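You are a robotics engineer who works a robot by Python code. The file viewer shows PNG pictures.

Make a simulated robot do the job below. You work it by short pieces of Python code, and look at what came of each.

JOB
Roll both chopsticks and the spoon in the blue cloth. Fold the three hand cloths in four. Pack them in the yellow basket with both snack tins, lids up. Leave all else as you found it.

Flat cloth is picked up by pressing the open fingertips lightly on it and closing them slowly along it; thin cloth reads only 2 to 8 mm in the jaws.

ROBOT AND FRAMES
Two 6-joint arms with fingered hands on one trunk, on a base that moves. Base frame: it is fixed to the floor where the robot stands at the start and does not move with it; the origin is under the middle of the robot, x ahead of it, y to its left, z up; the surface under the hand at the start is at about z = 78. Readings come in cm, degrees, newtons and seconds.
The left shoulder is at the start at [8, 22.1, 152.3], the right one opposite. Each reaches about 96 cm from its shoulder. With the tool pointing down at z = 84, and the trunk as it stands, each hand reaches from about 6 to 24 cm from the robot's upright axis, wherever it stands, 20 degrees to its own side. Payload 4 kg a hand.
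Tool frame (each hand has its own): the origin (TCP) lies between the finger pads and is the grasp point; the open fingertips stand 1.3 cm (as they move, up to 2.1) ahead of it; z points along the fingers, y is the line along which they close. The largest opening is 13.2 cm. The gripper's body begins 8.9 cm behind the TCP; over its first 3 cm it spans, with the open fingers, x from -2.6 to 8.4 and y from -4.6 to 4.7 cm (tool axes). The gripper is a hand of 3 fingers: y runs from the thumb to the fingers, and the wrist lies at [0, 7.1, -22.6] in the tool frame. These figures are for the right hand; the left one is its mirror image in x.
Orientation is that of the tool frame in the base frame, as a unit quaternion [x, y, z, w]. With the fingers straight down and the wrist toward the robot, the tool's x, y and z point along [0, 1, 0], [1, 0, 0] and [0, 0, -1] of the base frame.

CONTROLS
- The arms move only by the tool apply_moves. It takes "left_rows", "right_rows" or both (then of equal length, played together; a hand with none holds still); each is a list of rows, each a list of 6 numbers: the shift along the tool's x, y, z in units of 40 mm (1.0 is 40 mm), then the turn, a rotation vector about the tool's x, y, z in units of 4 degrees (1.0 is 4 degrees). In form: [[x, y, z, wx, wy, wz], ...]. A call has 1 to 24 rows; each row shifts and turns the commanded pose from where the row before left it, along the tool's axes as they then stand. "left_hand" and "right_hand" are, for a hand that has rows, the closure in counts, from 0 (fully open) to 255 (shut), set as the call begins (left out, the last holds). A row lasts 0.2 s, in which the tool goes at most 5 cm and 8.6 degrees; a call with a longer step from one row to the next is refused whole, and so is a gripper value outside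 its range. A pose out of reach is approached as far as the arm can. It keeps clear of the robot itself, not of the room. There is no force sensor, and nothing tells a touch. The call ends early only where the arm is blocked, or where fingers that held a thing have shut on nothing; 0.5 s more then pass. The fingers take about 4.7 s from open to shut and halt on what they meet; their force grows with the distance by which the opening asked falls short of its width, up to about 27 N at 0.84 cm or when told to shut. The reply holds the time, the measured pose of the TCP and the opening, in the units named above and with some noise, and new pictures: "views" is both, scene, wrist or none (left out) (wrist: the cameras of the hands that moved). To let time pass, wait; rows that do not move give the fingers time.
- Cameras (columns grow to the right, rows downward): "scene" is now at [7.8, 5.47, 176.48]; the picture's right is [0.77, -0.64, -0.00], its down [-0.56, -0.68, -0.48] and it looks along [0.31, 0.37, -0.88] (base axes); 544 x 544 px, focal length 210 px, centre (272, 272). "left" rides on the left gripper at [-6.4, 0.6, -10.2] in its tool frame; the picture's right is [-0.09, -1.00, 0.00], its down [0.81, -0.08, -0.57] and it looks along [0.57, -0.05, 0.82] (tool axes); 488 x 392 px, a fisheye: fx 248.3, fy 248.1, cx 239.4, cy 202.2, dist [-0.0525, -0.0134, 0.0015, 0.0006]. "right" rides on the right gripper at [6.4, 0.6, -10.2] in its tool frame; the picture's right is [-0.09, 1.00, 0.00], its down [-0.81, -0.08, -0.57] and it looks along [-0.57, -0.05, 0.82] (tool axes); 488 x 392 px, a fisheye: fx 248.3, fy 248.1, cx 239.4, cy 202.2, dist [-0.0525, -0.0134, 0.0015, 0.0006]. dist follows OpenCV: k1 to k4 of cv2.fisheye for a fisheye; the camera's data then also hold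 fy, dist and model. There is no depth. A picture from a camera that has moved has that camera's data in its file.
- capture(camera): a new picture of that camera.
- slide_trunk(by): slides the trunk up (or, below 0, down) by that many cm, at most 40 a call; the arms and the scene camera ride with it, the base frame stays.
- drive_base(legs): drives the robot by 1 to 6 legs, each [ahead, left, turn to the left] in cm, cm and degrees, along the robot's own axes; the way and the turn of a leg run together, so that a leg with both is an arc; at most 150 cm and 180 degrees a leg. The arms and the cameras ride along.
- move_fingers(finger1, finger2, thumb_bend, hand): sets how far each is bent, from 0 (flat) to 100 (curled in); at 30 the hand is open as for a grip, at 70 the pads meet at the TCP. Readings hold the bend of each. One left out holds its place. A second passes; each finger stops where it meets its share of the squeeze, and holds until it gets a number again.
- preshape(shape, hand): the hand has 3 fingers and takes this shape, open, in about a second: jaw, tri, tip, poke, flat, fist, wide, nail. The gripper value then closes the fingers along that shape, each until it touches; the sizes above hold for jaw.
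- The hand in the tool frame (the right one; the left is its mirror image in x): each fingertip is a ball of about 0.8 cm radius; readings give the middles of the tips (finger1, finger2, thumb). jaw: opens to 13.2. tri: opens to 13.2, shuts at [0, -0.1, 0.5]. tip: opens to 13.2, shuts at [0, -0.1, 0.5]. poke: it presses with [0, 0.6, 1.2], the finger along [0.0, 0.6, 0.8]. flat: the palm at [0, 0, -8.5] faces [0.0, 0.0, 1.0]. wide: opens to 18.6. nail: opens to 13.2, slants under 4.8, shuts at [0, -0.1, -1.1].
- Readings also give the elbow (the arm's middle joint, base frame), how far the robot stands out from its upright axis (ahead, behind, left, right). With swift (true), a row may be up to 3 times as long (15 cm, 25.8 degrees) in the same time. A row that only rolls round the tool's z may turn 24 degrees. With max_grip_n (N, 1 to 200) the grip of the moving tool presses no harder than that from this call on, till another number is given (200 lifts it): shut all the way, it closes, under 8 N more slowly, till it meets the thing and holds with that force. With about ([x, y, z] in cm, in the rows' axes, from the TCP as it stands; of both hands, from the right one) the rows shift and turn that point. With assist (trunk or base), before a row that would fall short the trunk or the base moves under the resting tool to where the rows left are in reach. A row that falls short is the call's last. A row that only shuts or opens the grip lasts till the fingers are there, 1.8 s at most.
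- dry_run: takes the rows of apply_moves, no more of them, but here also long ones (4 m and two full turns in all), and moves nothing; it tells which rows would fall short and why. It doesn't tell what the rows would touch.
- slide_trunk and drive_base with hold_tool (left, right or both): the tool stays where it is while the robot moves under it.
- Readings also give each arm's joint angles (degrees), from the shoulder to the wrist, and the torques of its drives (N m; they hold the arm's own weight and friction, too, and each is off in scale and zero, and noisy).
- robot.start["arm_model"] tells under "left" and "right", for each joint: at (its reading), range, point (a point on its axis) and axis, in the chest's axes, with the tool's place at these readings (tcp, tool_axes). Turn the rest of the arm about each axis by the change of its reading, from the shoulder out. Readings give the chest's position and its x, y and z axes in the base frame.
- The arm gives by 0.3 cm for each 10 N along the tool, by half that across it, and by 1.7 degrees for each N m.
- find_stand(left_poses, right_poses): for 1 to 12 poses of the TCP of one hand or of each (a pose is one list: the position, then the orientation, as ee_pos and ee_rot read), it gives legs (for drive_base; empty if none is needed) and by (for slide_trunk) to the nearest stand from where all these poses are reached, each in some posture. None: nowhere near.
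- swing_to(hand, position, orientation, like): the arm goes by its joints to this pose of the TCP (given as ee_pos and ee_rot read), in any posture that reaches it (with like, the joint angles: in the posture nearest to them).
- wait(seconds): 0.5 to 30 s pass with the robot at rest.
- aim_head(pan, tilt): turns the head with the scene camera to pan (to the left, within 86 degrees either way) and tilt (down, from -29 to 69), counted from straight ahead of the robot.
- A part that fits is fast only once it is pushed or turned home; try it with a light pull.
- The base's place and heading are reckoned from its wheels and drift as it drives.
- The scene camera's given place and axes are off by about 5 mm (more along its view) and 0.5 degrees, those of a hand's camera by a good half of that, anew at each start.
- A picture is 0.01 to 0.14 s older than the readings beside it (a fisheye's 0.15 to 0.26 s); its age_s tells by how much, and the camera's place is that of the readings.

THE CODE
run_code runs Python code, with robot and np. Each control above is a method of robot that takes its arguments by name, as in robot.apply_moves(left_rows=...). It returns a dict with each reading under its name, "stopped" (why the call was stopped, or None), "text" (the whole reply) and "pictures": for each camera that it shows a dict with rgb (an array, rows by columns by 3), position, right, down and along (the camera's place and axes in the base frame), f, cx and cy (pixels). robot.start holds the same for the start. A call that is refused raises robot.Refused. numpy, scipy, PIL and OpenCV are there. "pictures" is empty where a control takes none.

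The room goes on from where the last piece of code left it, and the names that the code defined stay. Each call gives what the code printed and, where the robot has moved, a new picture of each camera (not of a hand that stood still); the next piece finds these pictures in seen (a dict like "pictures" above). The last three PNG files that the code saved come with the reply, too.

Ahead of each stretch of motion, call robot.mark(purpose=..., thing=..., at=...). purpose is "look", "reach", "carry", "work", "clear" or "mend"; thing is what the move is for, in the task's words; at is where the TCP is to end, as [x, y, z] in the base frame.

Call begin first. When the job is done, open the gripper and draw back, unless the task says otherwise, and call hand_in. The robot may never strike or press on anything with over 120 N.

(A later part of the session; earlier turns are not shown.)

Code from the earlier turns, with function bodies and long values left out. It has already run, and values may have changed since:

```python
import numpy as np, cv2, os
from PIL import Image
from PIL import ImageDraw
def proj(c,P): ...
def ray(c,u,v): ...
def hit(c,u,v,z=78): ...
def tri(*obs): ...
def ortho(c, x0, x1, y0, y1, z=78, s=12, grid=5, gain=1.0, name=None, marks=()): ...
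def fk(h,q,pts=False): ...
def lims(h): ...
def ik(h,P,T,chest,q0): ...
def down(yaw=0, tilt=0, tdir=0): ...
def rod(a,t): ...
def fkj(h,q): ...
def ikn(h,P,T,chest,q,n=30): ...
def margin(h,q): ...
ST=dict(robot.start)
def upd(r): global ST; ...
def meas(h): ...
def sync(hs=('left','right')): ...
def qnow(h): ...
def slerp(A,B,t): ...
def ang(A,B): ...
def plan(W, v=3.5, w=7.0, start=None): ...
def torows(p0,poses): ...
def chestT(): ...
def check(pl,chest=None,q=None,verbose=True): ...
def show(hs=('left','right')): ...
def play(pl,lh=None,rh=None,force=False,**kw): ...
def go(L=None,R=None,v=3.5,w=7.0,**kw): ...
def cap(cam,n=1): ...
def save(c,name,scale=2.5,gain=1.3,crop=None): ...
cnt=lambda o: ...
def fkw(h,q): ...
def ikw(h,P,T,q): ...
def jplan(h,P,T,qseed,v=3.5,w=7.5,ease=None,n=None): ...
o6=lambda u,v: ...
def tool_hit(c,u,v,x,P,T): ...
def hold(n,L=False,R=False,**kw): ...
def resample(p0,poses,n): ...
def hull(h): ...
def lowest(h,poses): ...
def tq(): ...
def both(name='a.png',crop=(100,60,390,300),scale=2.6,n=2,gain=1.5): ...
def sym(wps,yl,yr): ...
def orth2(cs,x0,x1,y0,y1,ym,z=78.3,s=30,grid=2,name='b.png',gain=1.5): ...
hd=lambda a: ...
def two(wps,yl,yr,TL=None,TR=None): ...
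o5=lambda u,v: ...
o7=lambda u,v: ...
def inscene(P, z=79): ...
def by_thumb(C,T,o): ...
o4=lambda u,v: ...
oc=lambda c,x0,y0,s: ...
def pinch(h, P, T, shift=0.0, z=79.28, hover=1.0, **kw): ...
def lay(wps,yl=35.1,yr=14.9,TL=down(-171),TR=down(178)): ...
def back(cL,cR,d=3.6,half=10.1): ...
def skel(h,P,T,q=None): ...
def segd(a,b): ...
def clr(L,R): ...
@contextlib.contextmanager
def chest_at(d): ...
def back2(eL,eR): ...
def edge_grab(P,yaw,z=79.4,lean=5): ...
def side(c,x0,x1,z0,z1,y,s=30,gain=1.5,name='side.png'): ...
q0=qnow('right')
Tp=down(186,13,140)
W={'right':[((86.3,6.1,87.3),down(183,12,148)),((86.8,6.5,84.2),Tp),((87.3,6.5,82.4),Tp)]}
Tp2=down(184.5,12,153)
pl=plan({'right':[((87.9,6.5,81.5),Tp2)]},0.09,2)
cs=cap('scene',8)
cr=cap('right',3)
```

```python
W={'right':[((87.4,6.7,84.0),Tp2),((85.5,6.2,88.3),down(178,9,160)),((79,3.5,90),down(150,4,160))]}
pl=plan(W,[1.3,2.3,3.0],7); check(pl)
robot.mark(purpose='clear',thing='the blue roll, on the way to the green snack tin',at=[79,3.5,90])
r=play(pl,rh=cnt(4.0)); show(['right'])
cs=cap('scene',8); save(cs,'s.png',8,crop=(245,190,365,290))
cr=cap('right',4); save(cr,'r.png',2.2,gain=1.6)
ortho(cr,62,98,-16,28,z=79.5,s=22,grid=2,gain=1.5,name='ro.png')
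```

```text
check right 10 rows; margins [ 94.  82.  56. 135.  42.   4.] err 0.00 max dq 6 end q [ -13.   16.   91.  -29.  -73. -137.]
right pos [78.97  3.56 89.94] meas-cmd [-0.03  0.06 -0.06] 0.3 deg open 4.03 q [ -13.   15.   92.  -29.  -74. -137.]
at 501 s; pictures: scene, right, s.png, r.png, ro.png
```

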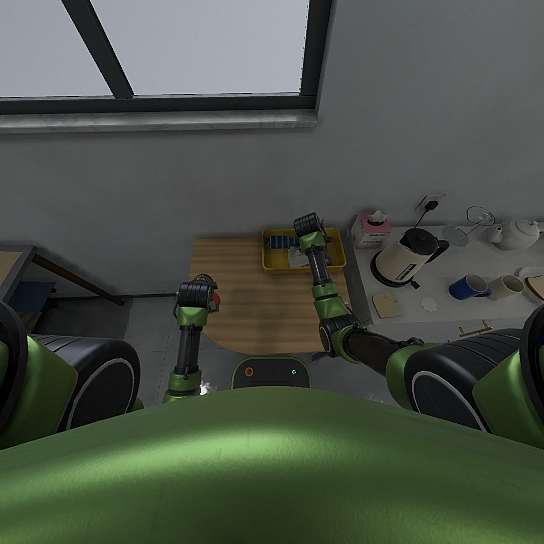

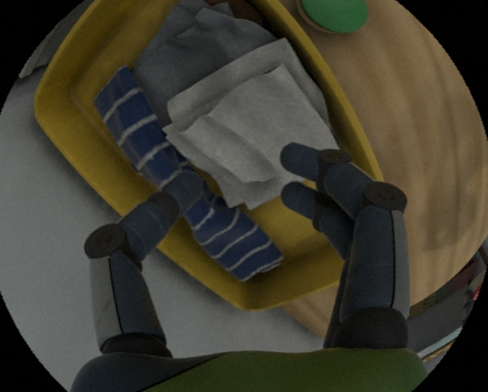

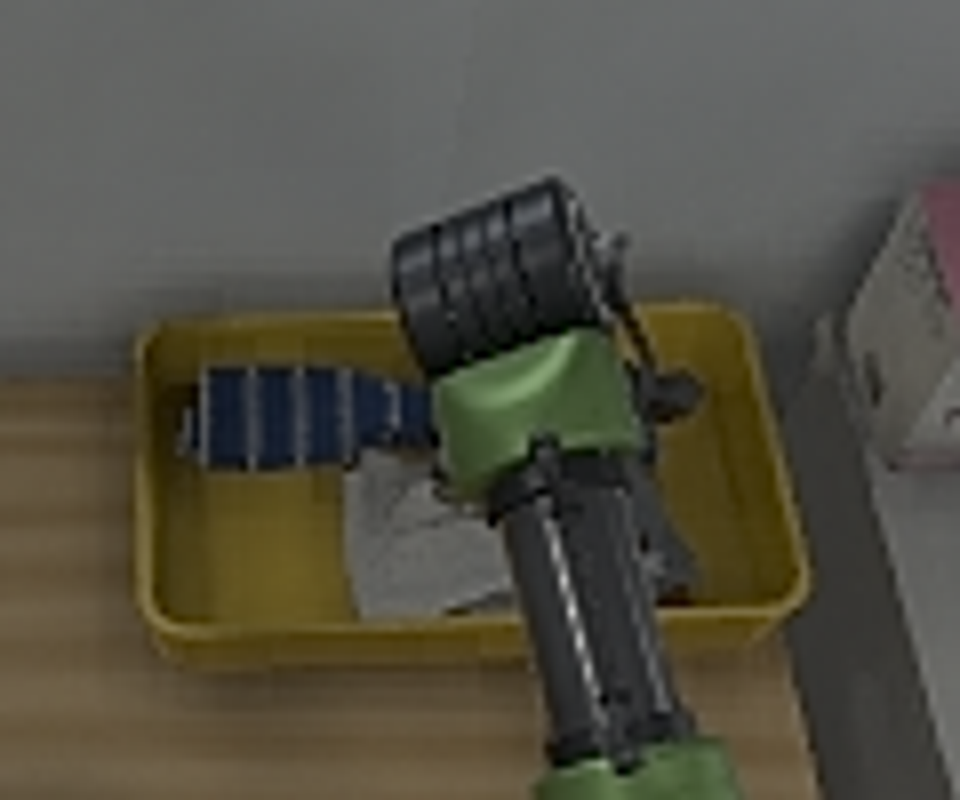

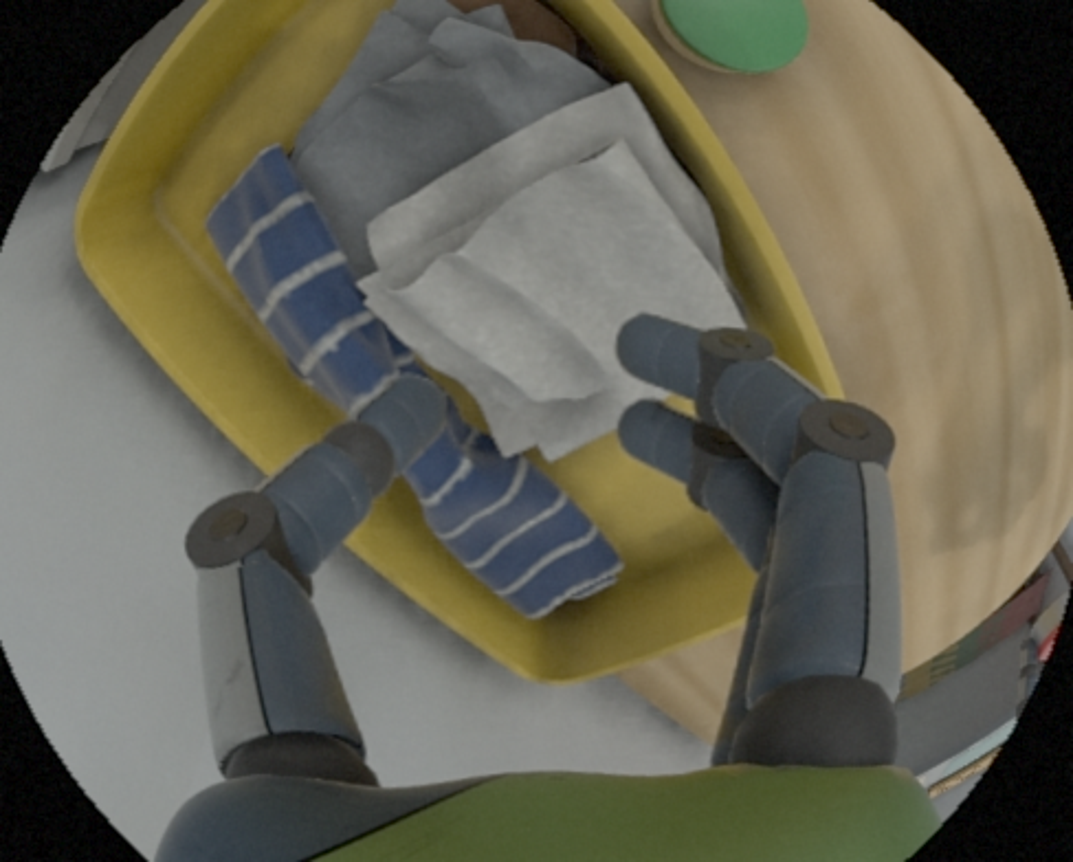

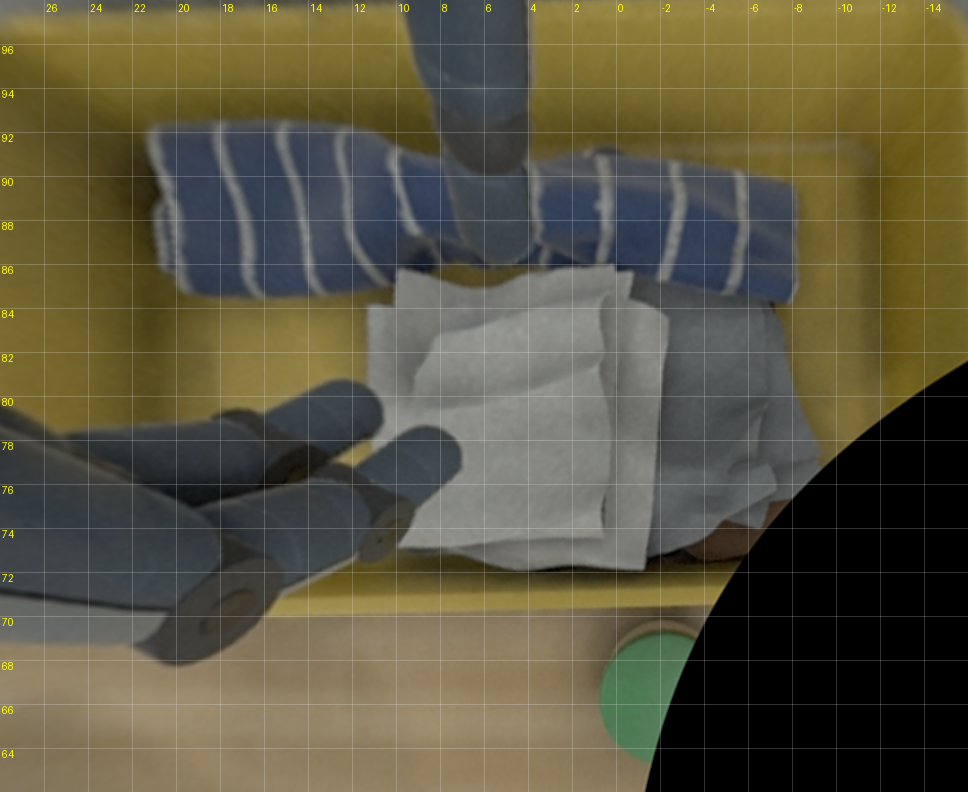

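```python
ortho(cr,62,98,-16,28,z=78.35,s=22,grid=2,gain=1.5,name='ro.png')
clr(((81,19.2,88),down(-178)),((67,-2.2,86),down(90)))
clr(((81,19.2,80),down(-178)),((67,-2.2,79.6),down(90)))
clr(((81,19.2,88),down(-178)),((67,-2.2,79.6),down(90)))
clr(((81,19.2,88),down(-178,5,90)),((67,-2.2,86),down(100)))
clr(((70,28,89),down(-172)),((67,-2.2,86),down(90)))
```

```text
qL [ -24.   25.   75.  -18.  -64. -151.] m 21.0 e0.0 qR [ -11.    7.   96.  -41. -107.  -91.] m 8.0 e0.0 [(np.float64(15.8), 'body', 'body'), (np.float64(15.8), 'body', 'fore'), (np.float64(15.8), 'body', 'wrist')]
qL [ -24.   26.   60.  -22.  -51. -145.] m 27.0 e0.0 qR [-11.   7.  86. -40. -99. -84.] m 16.0 e0.0 [(np.float64(15.7), 'body', 'body'), (np.float64(15.7), 'body', 'fore'), (np.float64(15.7), 'body', 'wrist')]
qL [ -24.   25.   75.  -18.  -64. -151.] m 21.0 e0.0 qR [-11.   7.  86. -40. -99. -84.] m 16.0 e0.0 [(np.float64(17.1), 'body', 'body'), (np.float64(17.1), 'body', 'wrist'), (np.float64(17.2), 'body', 'fore')]
qL [ -22.   24.   77.  -13.  -62. -152.] m 20.0 e0.0 qR [ -11.    5.   98.  -41. -101.  -98.] m 14.0 e0.0 [(np.float64(18.1), 'fore', 'body'), (np.float64(18.1), 'fore', 'fore'), (np.float64(18.1), 'fore', 'wrist')]
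qL [ -20.    5.  104.  -18.  -73. -152.] m 20.0 e0.0 qR [ -11.    7.   96.  -41. -107.  -91.] m 8.0 e0.0 [(np.float64(22.5), 'body', 'body'), (np.float64(22.5), 'body', 'fore'), (np.float64(22.5), 'body', 'wrist')]
at 501 s; pictures: ro.png
```

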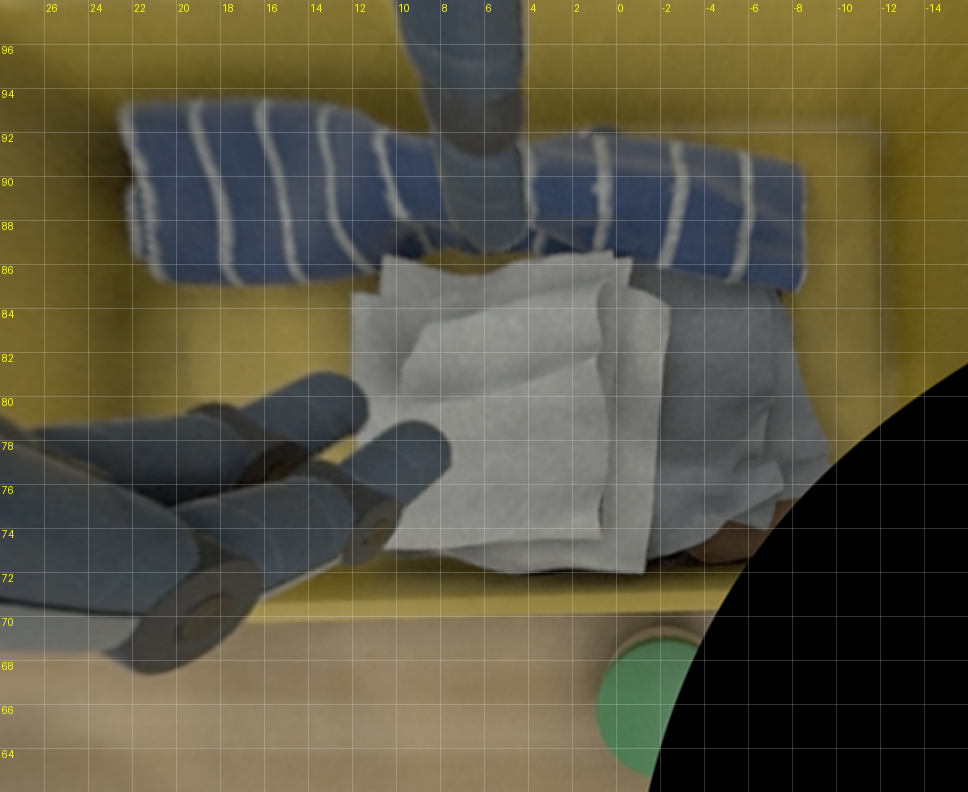

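```python
W={'left':[((64,34,89),down(-170)),((73,25.5,88.7),down(-174)),((80.9,19.2,86.5),down(-178))],
   'right':[((72.5,0.5,89.8),down(122,2,160)),((68,-1.7,88.3),down(100)),((66.8,-2.2,86.3),down(92))]}
pl=plan(W,[3.2,3.4,2.8],7); check(pl)
for i in range(0,len(pl['left']),2): clr(pl['left'][i],pl['right'][i])
robot.mark(purpose='carry',thing='red snack tin (left hand); the right hand reaches for the green tin',at=[80.9,19.2,86.5])
r=play(pl,rh=cnt(7.6)); show()
cl=cap('left',4); cr=cap('right',4)
save(cl,'l.png',2.2,gain=1.6)
ortho(cl,66,96,4,30,z=78.35,s=30,grid=2,gain=1.6,name='lo.png',marks=[(80.9,19.2)])
ortho(cr,56,78,-14,10,z=80.4,s=30,grid=2,gain=1.5,name='ro.png',marks=[(66.8,-2.2)])
```

```text
check left 13 rows; margins [ 83.  46.  20. 145.  41.  10.] err 0.00 max dq 7 end q [ -24.   25.   72.  -19.  -62. -150.]
 check right 13 rows; margins [ 94.  73.  48. 122.   9.  40.] err 0.00 max dq 5 end q [ -11.    7.   97.  -42. -106.  -93.]
qL [  -5.  -20.  127.  -12.  -70. -162.] m 10.0 e0.0 qR [ -13.   14.   93.  -32.  -77. -132.] m 38.0 e0.0 [(np.float64(35.1), 'body', 'fore'), (np.float64(35.2), 'fore', 'fore'), (np.float64(35.2), 'wrist', 'fore')]
qL [ -11.  -13.  122.  -15.  -72. -158.] m 14.0 e0.0 qR [ -13.   12.   96.  -36.  -84. -123.] m 31.0 e0.0 [(np.float64(31.3), 'body', 'fore'), (np.float64(31.4), 'fore', 'fore'), (np.float64(31.4), 'wrist', 'fore')]
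qL [ -15.   -6.  117.  -16.  -73. -156.] m 16.0 e0.0 qR [ -13.   10.   98.  -39.  -91. -116.] m 24.0 e0.0 [(np.float64(27.8), 'body', 'fore'), (np.float64(27.8), 'fore', 'fore'), (np.float64(27.8), 'wrist', 'fore')]
qL [ -19.    2.  108.  -17.  -73. -154.] m 18.0 e0.0 qR [ -12.    9.   99.  -41.  -98. -108.] m 17.0 e0.0 [(np.float64(23.3), 'body', 'body'), (np.float64(23.3), 'body', 'fore'), (np.float64(23.3), 'body', 'wrist')]
qL [ -22.   10.   97.  -18.  -72. -152.] m 20.0 e0.0 qR [ -11.    8.   99.  -42. -104. -100.] m 11.0 e0.0 [(np.float64(19.5), 'body', 'body'), (np.float64(19.5), 'body', 'fore'), (np.float64(19.5), 'body', 'wrist')]
qL [ -23.   17.   86.  -19.  -67. -151.] m 21.0 e0.0 qR [ -11.    7.   98.  -42. -105.  -96.] m 10.0 e0.0 [(np.float64(17.0), 'fore', 'body'), (np.float64(17.0), 'fore', 'wrist'), (np.float64(17.0), 'wrist', 'body')]
qL [ -24.   25.   72.  -19.  -62. -150.] m 22.0 e0.0 qR [ -11.    7.   97.  -42. -106.  -93.] m 9.0 e0.0 [(np.float64(15.8), 'body', 'body'), (np.float64(15.8), 'body', 'fore'), (np.float64(15.8), 'body', 'wrist')]
left pos [80.95 19.22 86.54] meas-cmd [0.05 0.02 0.04] 0.3 deg open 4.85 q [ -25.   24.   74.  -19.  -62. -150.]
right pos [66.8  -2.25 86.25] meas-cmd [ 0.   -0.05 -0.05] 0.2 deg open 7.58 q [ -11.    6.   98.  -42. -107.  -93.]
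at 505 s; pictures: scene, right, left, l.png, lo.png, ro.png
```

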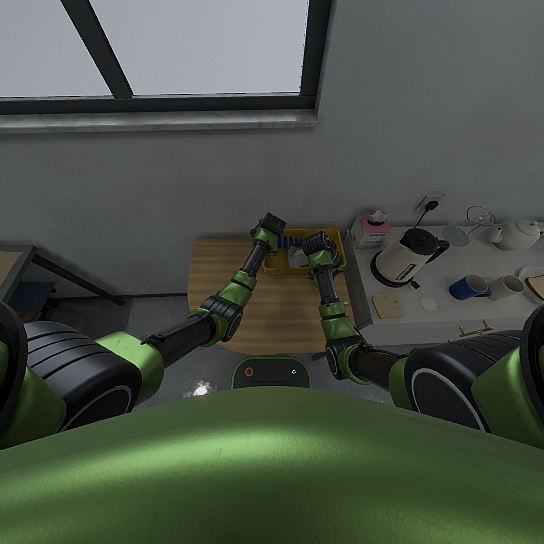

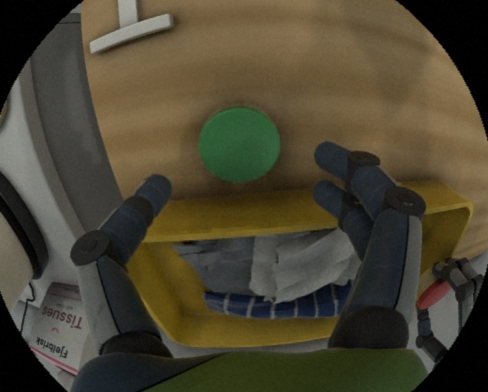

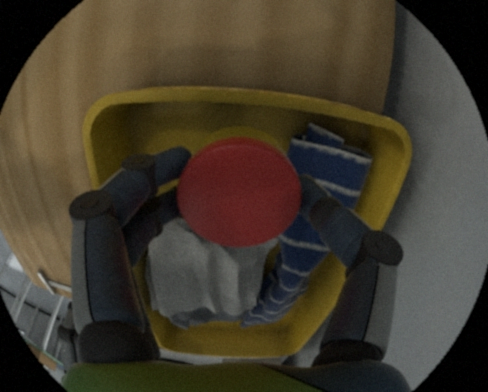

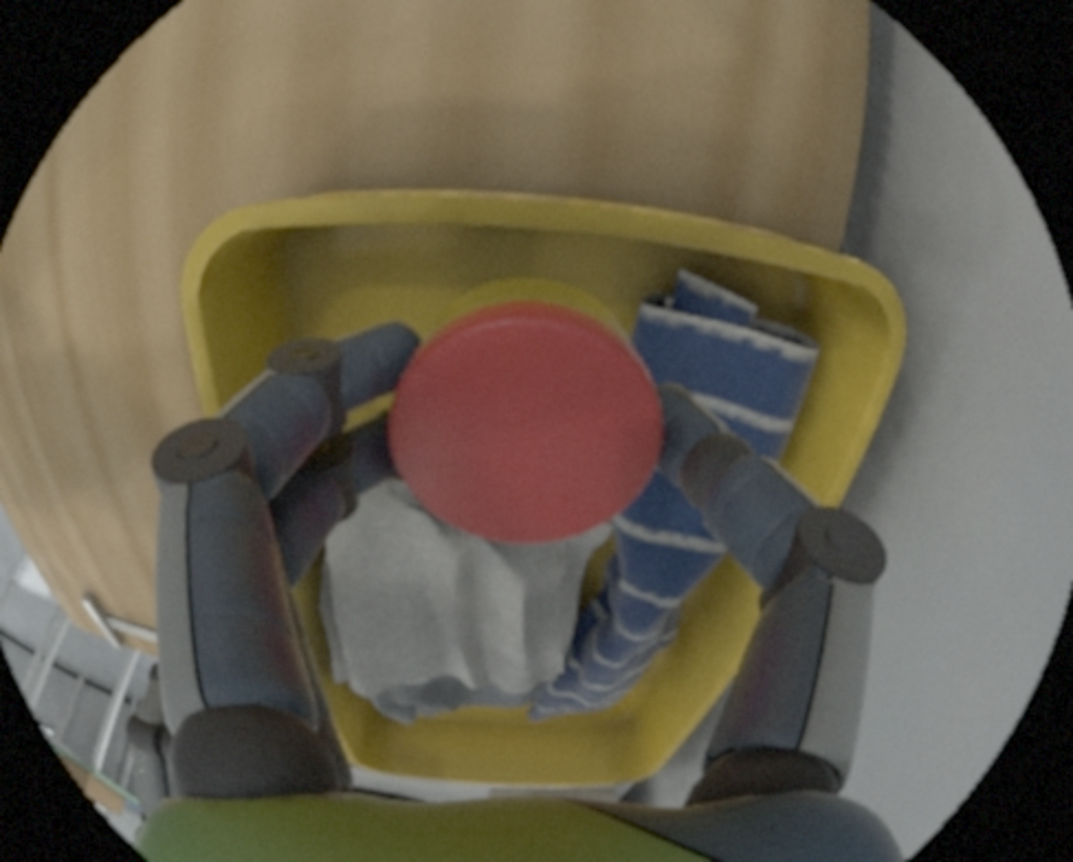

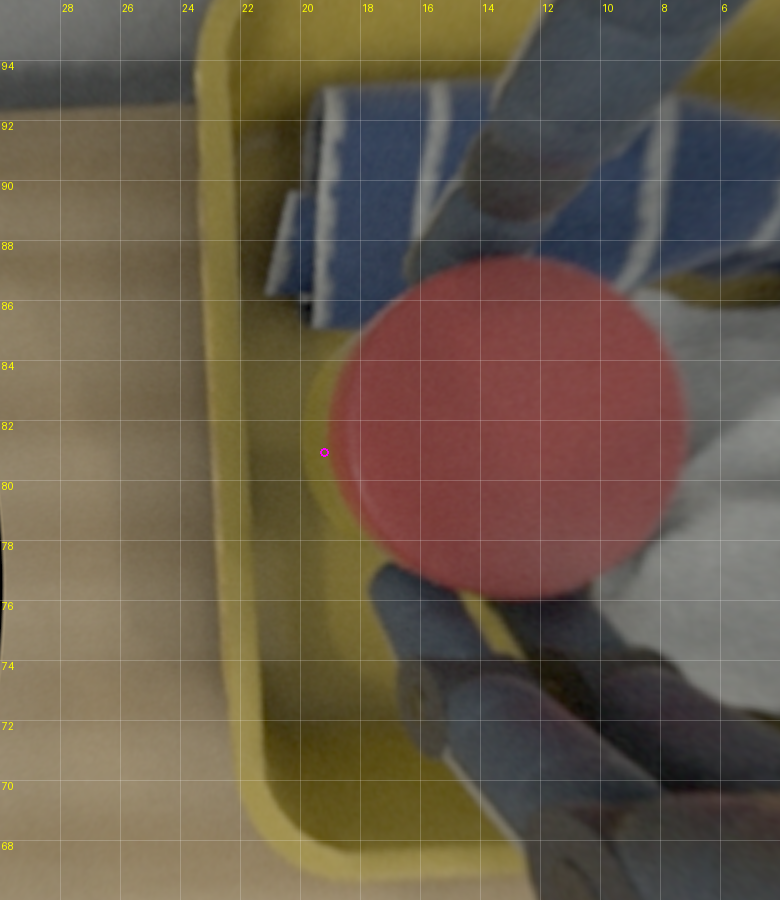

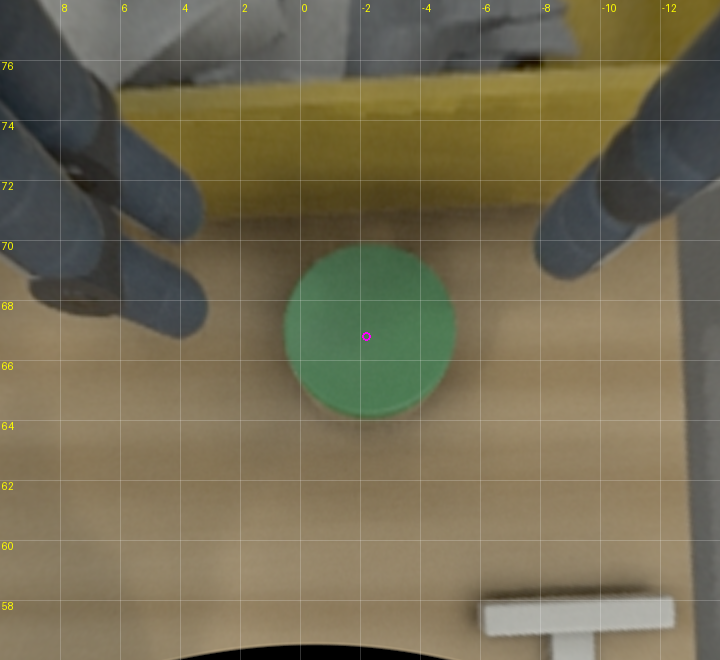

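```python
TL=down(-178); TR=down(92)
W={'left':[((80.85,19.0,82.3),TL),((80.85,19.0,80.5),TL),((80.85,19.0,79.87),TL)],
   'right':[((67.0,-2.3,82.3),TR),((67.0,-2.3,80.3),TR),((67.0,-2.3,79.7),TR)]}
pl=plan(W,[2.2,1.0,0.35],7); check(pl)
robot.mark(purpose='carry',thing='red snack tin (left hand); the right hand reaches round the green tin',at=[80.85,19.0,79.9])
r=play(pl); show(); print(ST['left_fingertips'],ST['left_joint torques'])
cl=cap('left',3); cr=cap('right',3)
save(cl,'l.png',2.0,gain=1.6); save(cr,'r.png',2.0,gain=1.5)
```

```text
check left 6 rows; margins [ 82.  91.  58. 142.  57.  24.] err 0.00 max dq 5 end q [ -25.   26.   60.  -22.  -51. -145.]
 check right 6 rows; margins [ 96.  72.  53. 123.  11.  82.] err 0.00 max dq 4 end q [-11.   7.  87. -40. -98. -85.]
left pos [80.94 18.93 80.08] meas-cmd [ 0.09 -0.07  0.21] 0.1 deg open 4.82 q [ -25.   25.   61.  -22.  -52. -144.]
right pos [66.95 -2.33 79.68] meas-cmd [-0.05 -0.03 -0.02] 0.1 deg open 7.58 q [-11.   6.  88. -40. -98. -86.]
[[-1.24, 3.22, 0.5], [1.2, 3.2, 0.49], [-0.02, -3.21, 0.4]] [-0.5, 15.98, 0.0, 6.83, 0.02, 0.58, 0.22]
at 506 s; pictures: scene, right, left, l.png, r.png
```

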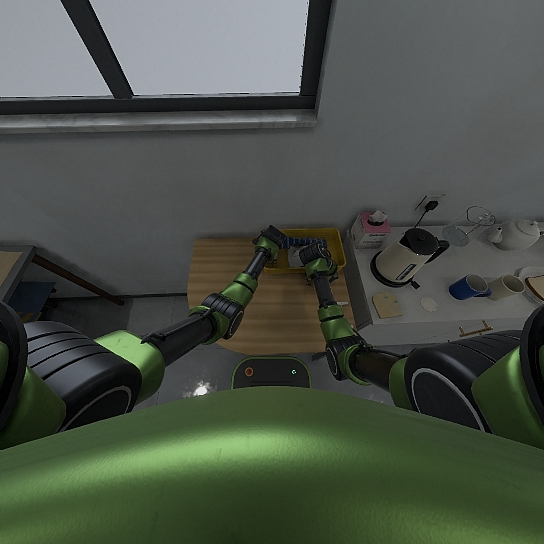

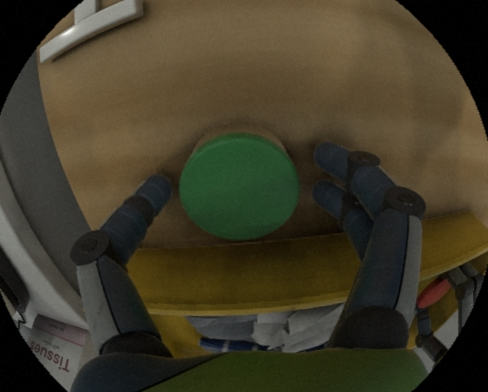

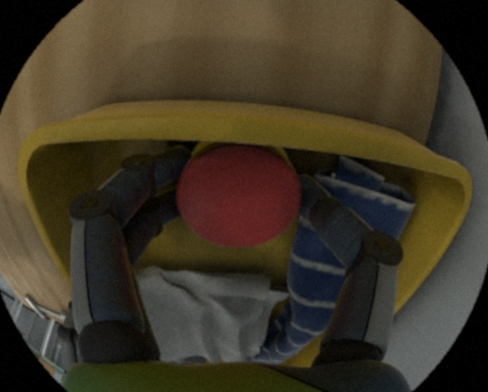

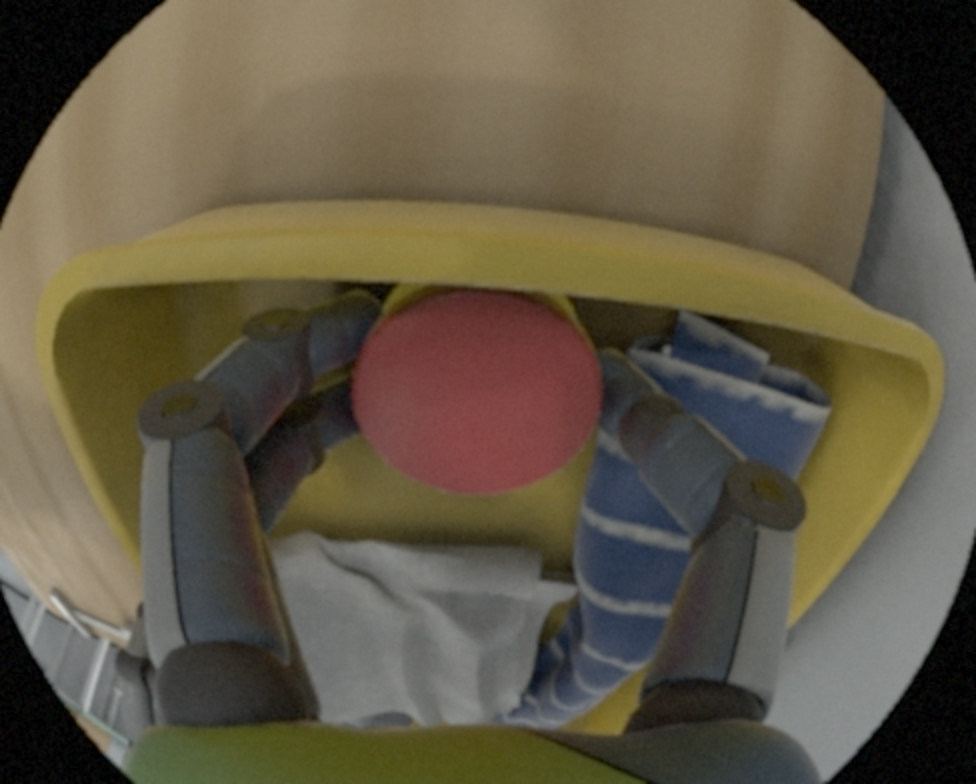

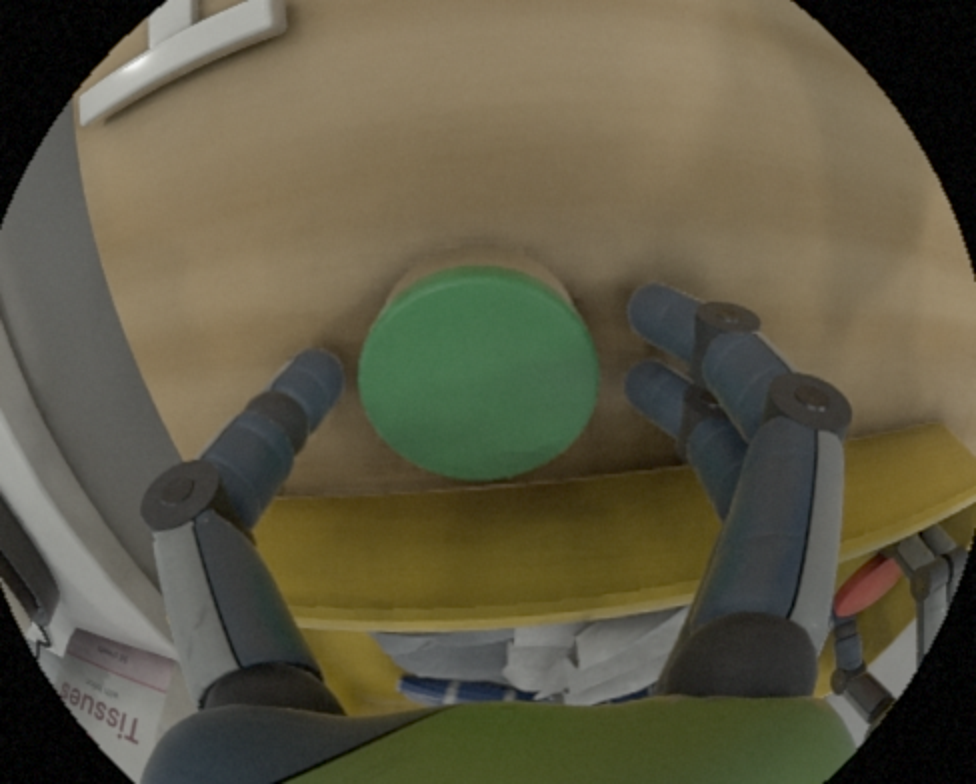

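```python
cl=cap('left',10); cr=cap('right',10)
def drawcirc(c,C,rad,name,crop,scale=6,gain=1.6,extra=()):
    save(c,name,scale,gain,crop); I=Image.open(name); D=ImageDraw.Draw(I)
    for CC,rr in ((C,rad),)+tuple(extra):
        a=np.linspace(0,2*np.pi,48); Pp=np.array(CC)+np.stack([rr*np.cos(a),rr*np.sin(a),0*a],1); uv=(proj(c,Pp)+.5-crop[:2])*scale
        for u in uv: D.ellipse([u[0]-1.5,u[1]-1.5,u[0]+1.5,u[1]+1.5],fill=(0,255,255))
    I.save(name)
drawcirc(cl,(80.94,18.95,80.85),2.85,'l.png',(160,110,330,270))
drawcirc(cr,(80.94,18.95,80.85),2.85,'r.png',(390,250,480,360),scale=8)
```

```text
at 506 s; pictures: l.png, r.png
```

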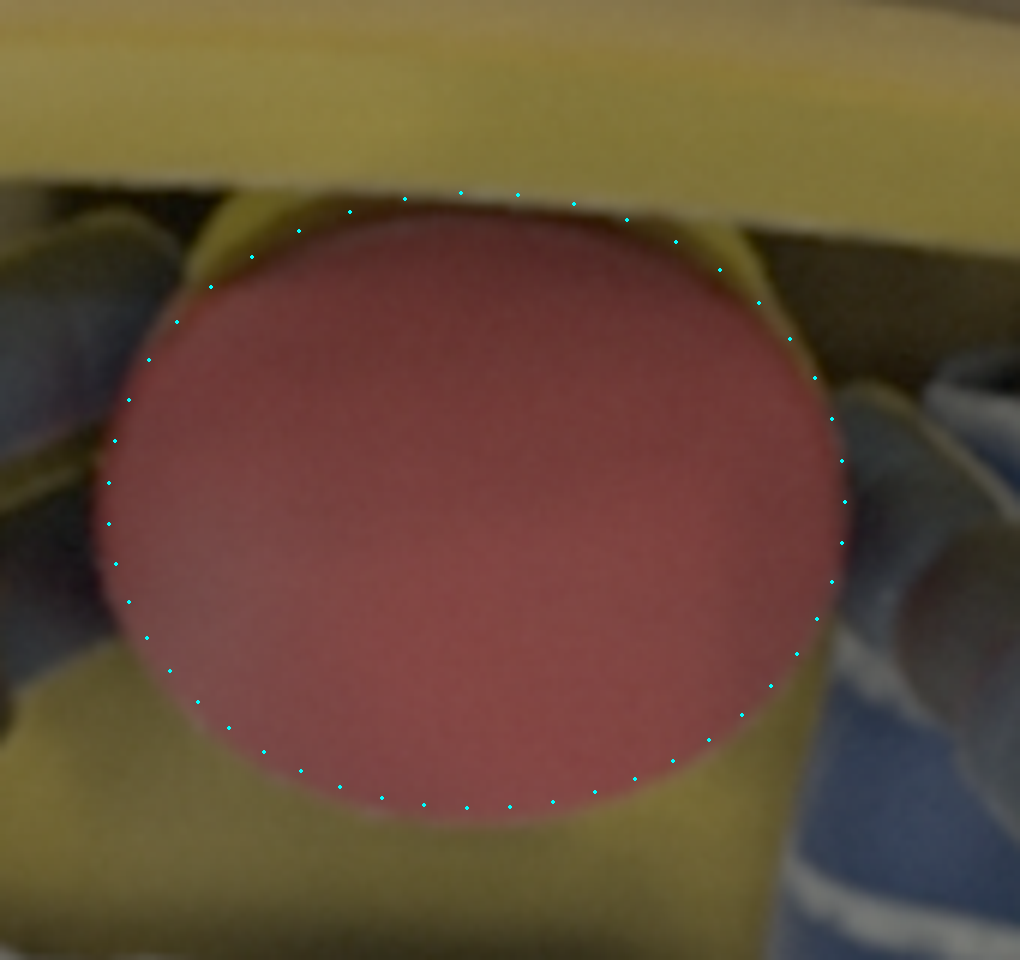

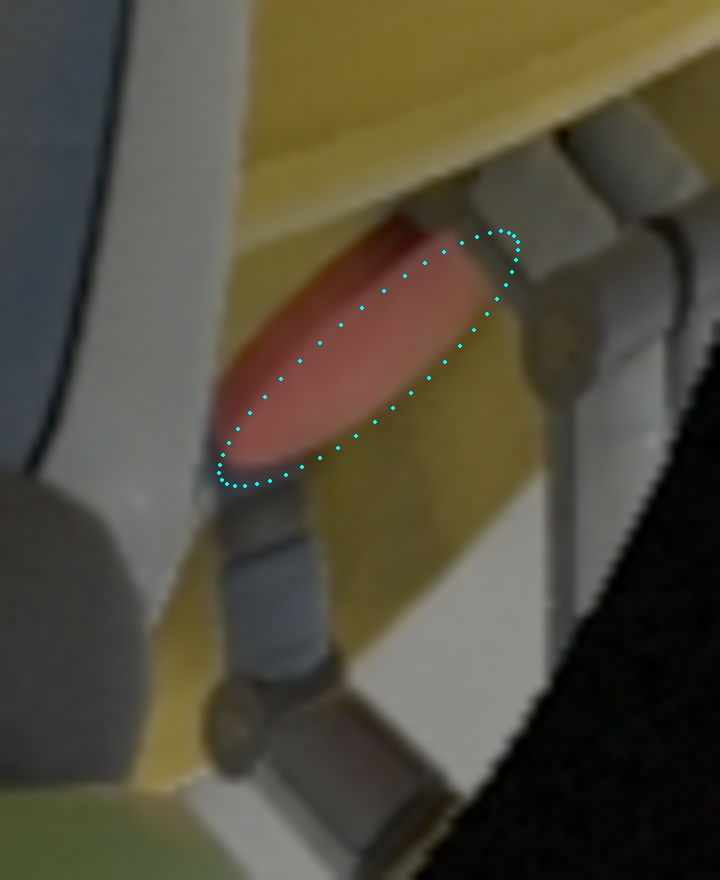

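```python
robot.mark(purpose='reach',thing='green snack tin (right hand), while the left lets go of the red tin',at=[67,-2.3,79.7])
W={'left':[((80.8,18.95,80.15),TL)],'right':[((67.0,-2.3,79.68),TR)]}
pl=plan(W,0.05,7); print(len(pl['left']))
r=play(pl,lh=cnt(6.3),rh=255,max_grip_n=14); show(); print(ST['left_fingertips'],ST['right_fingertips'])
cl=cap('left',3); cr=cap('right',3)
save(cl,'l.png',2.0,gain=1.6); save(cr,'r.png',2.0,gain=1.5)
```

```text
6
left pos [80.84 18.89 80.18] meas-cmd [ 0.04 -0.06  0.03] 0.3 deg open 6.36 q [ -25.   25.   62.  -22.  -52. -144.]
right pos [66.99 -2.36 79.65] meas-cmd [-0.01 -0.06 -0.03] 0.1 deg open 4.9 q [-11.   6.  88. -40. -98. -86.]
[[-1.22, 3.87, 0.51], [1.21, 4.0, 0.51], [-0.04, -4.11, 0.39]] [[1.22, 3.22, 0.52], [-1.17, 3.25, 0.5], [-0.01, -3.2, 0.45]]
at 509 s; pictures: scene, right, left, l.png, r.png
```

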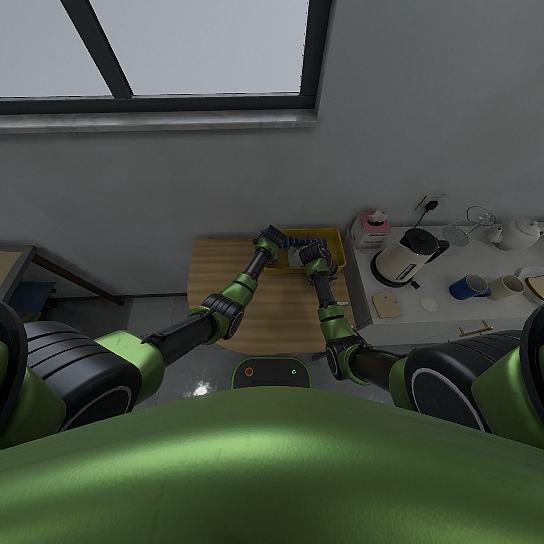

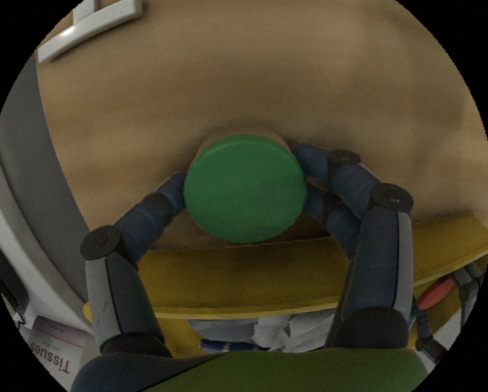

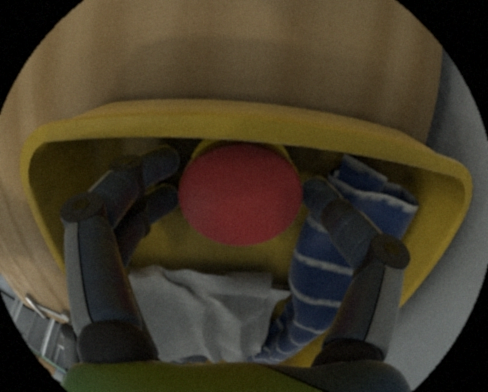

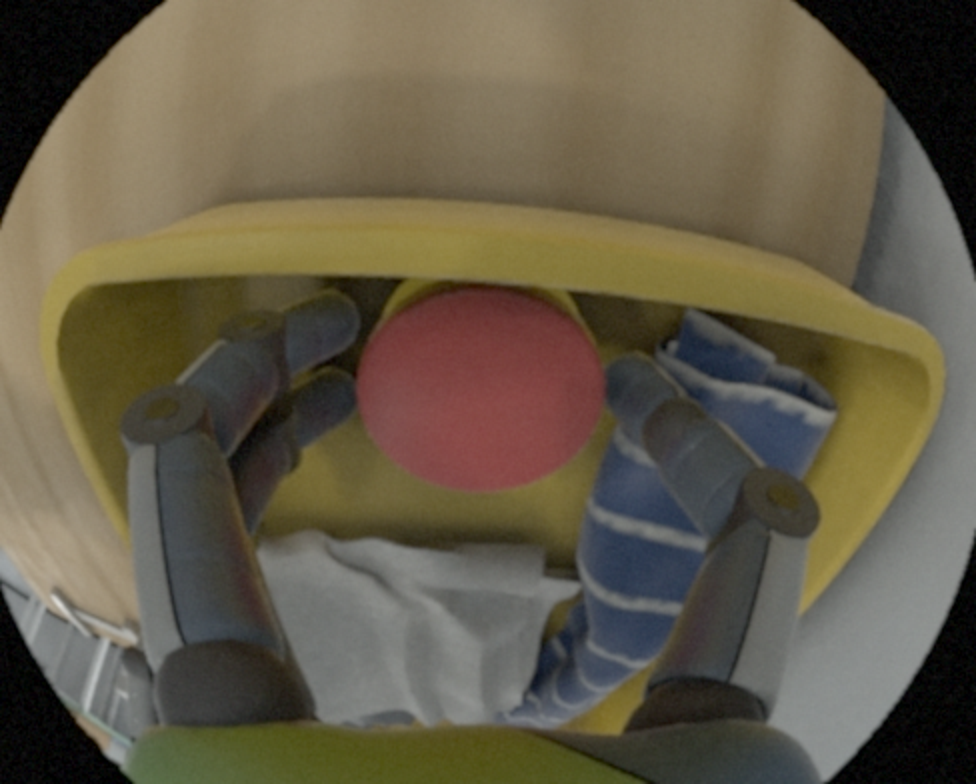

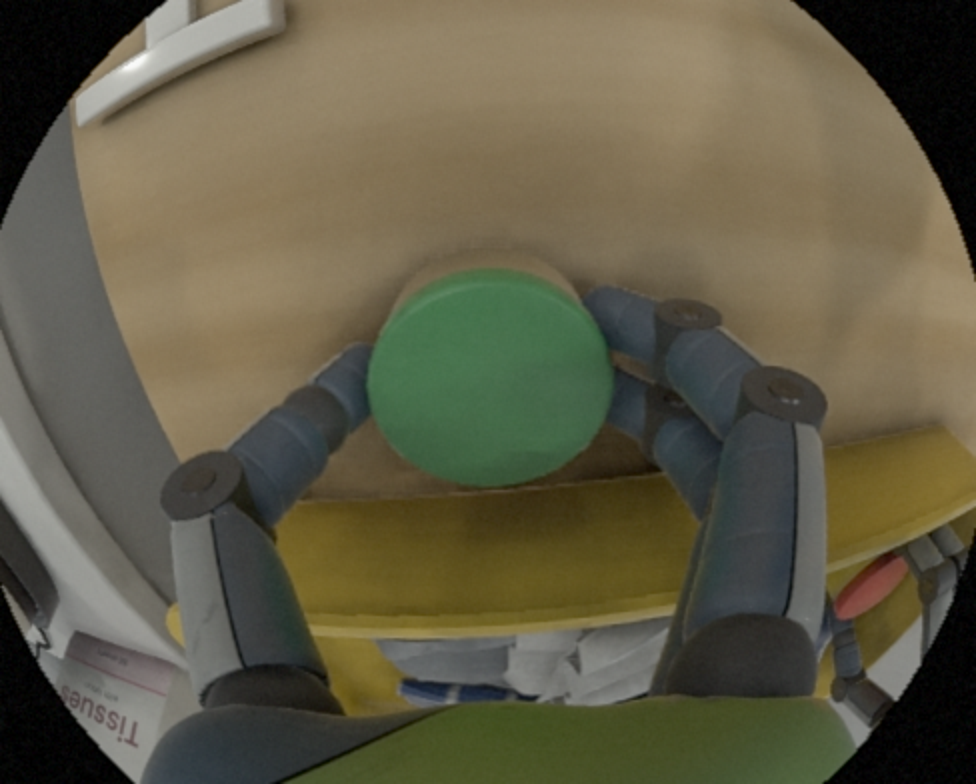

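```python
W1={'left':[((80.85,18.95,82.5),TL),((80.5,19.5,86.5),TL),((78,22.5,89.5),down(-176))],
    'right':[((67.0,-2.3,81.5),TR),((67.0,-2.3,84.5),TR),((67.5,-1.5,87.3),down(94))]}
pl1=plan(W1,[1.2,2.2,2.6],7); check(pl1)
W2={'left':[((70,34,92),down(-168)),((63,42,93.5),down(-162)),((59,46,94),down(-160))],
    'right':[((70.5,4,87.8),down(95)),((74,11.5,87.6),down(94)),((75.5,15.0,86.3),down(93))]}
pl2=plan(W2,[3.8,3.0,2.0],7,start={h:pl1[h][-1] for h in pl1})
for i in range(0,len(pl2['left']),2): clr(pl2['left'][i],pl2['right'][i])
clr(pl2['left'][-1],pl2['right'][-1])
robot.mark(purpose='carry',thing='green snack tin (right hand), while the left draws back',at=[75.5,15,86.3])
r=play(pl1); r=play(pl2,lh=0); show()
cr=cap('right',4); save(cr,'r.png',2.0,gain=1.6)
ortho(cr,66,96,4,30,z=78.4,s=30,grid=2,gain=1.6,name='ro.png',marks=[(75.5,15)])
ortho(cr,66,96,4,30,z=83.7,s=30,grid=2,gain=1.6,name='ro2.png',marks=[(75.5,15)])
```

```text
check left 6 rows; margins [ 82.  85.  60. 143.  46.  19.] err 0.00 max dq 7 end q [ -22.   19.   87.  -18.  -69. -153.]
 check right 6 rows; margins [ 95.  72.  49. 122.   8.  78.] err 0.00 max dq 2 end q [ -12.    8.   98.  -42. -107.  -94.]
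qL [ -20.   14.   94.  -17.  -72. -153.] m 19.0 e0.0 qR [ -13.    9.   96.  -42. -107.  -93.] m 8.0 e0.0 [(np.float64(17.9), 'body', 'body'), (np.float64(17.9), 'body', 'fore'), (np.float64(17.9), 'body', 'wrist')]
qL [ -16.    7.  106.  -17.  -76. -156.] m 16.0 e0.0 qR [ -16.   12.   92.  -42. -109.  -91.] m 6.0 e0.0 [(np.float64(20.6), 'body', 'body'), (np.float64(20.6), 'body', 'wrist'), (np.float64(20.7), 'body', 'fore')]
qL [ -10.    1.  115.  -15.  -78. -158.] m 14.0 e0.0 qR [ -20.   16.   87.  -41. -110.  -88.] m 5.0 e0.0 [(np.float64(23.1), 'body', 'body'), (np.float64(23.1), 'body', 'fore'), (np.float64(23.1), 'body', 'wrist')]
qL [  -5.   -5.  122.  -14.  -80. -160.] m 12.0 e0.0 qR [ -23.   21.   80.  -41. -110.  -83.] m 5.0 e0.0 [(np.float64(25.0), 'body', 'fore'), (np.float64(25.1), 'body', 'body'), (np.float64(25.1), 'body', 'wrist')]
qL [   0.   -9.  127.  -12.  -80. -163.] m 9.0 e0.0 qR [ -25.   26.   72.  -40. -110.  -78.] m 5.0 e0.0 [(np.float64(27.0), 'body', 'fore'), (np.float64(27.4), 'body', 'body'), (np.float64(27.4), 'body', 'wrist')]
qL [   6.  -13.  131.   -9.  -79. -167.] m 5.0 e0.0 qR [ -27.   29.   65.  -38. -108.  -74.] m 7.0 e0.0 [(np.float64(29.0), 'body', 'fore'), (np.float64(29.2), 'fing', 'fore'), (np.float64(29.4), 'fing', 'body')]
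qL [   6.  -13.  131.   -9.  -79. -167.] m 5.0 e0.0 qR [ -27.   29.   65.  -38. -108.  -74.] m 7.0 e0.0 [(np.float64(29.0), 'body', 'fore'), (np.float64(29.2), 'fing', 'fore'), (np.float64(29.4), 'fing', 'body')]
left pos [59.02 46.11 94.01] meas-cmd [0.02 0.11 0.01] 0.4 deg open 13.2 q [   5.  -13.  132.  -10.  -79. -166.]
right pos [75.5  15.06 86.28] meas-cmd [ 0.    0.06 -0.02] 0.3 deg open 4.9 q [ -27.   29.   66.  -38. -109.  -75.]
at 514 s; pictures: scene, right, left, r.png, ro.png, ro2.png
```

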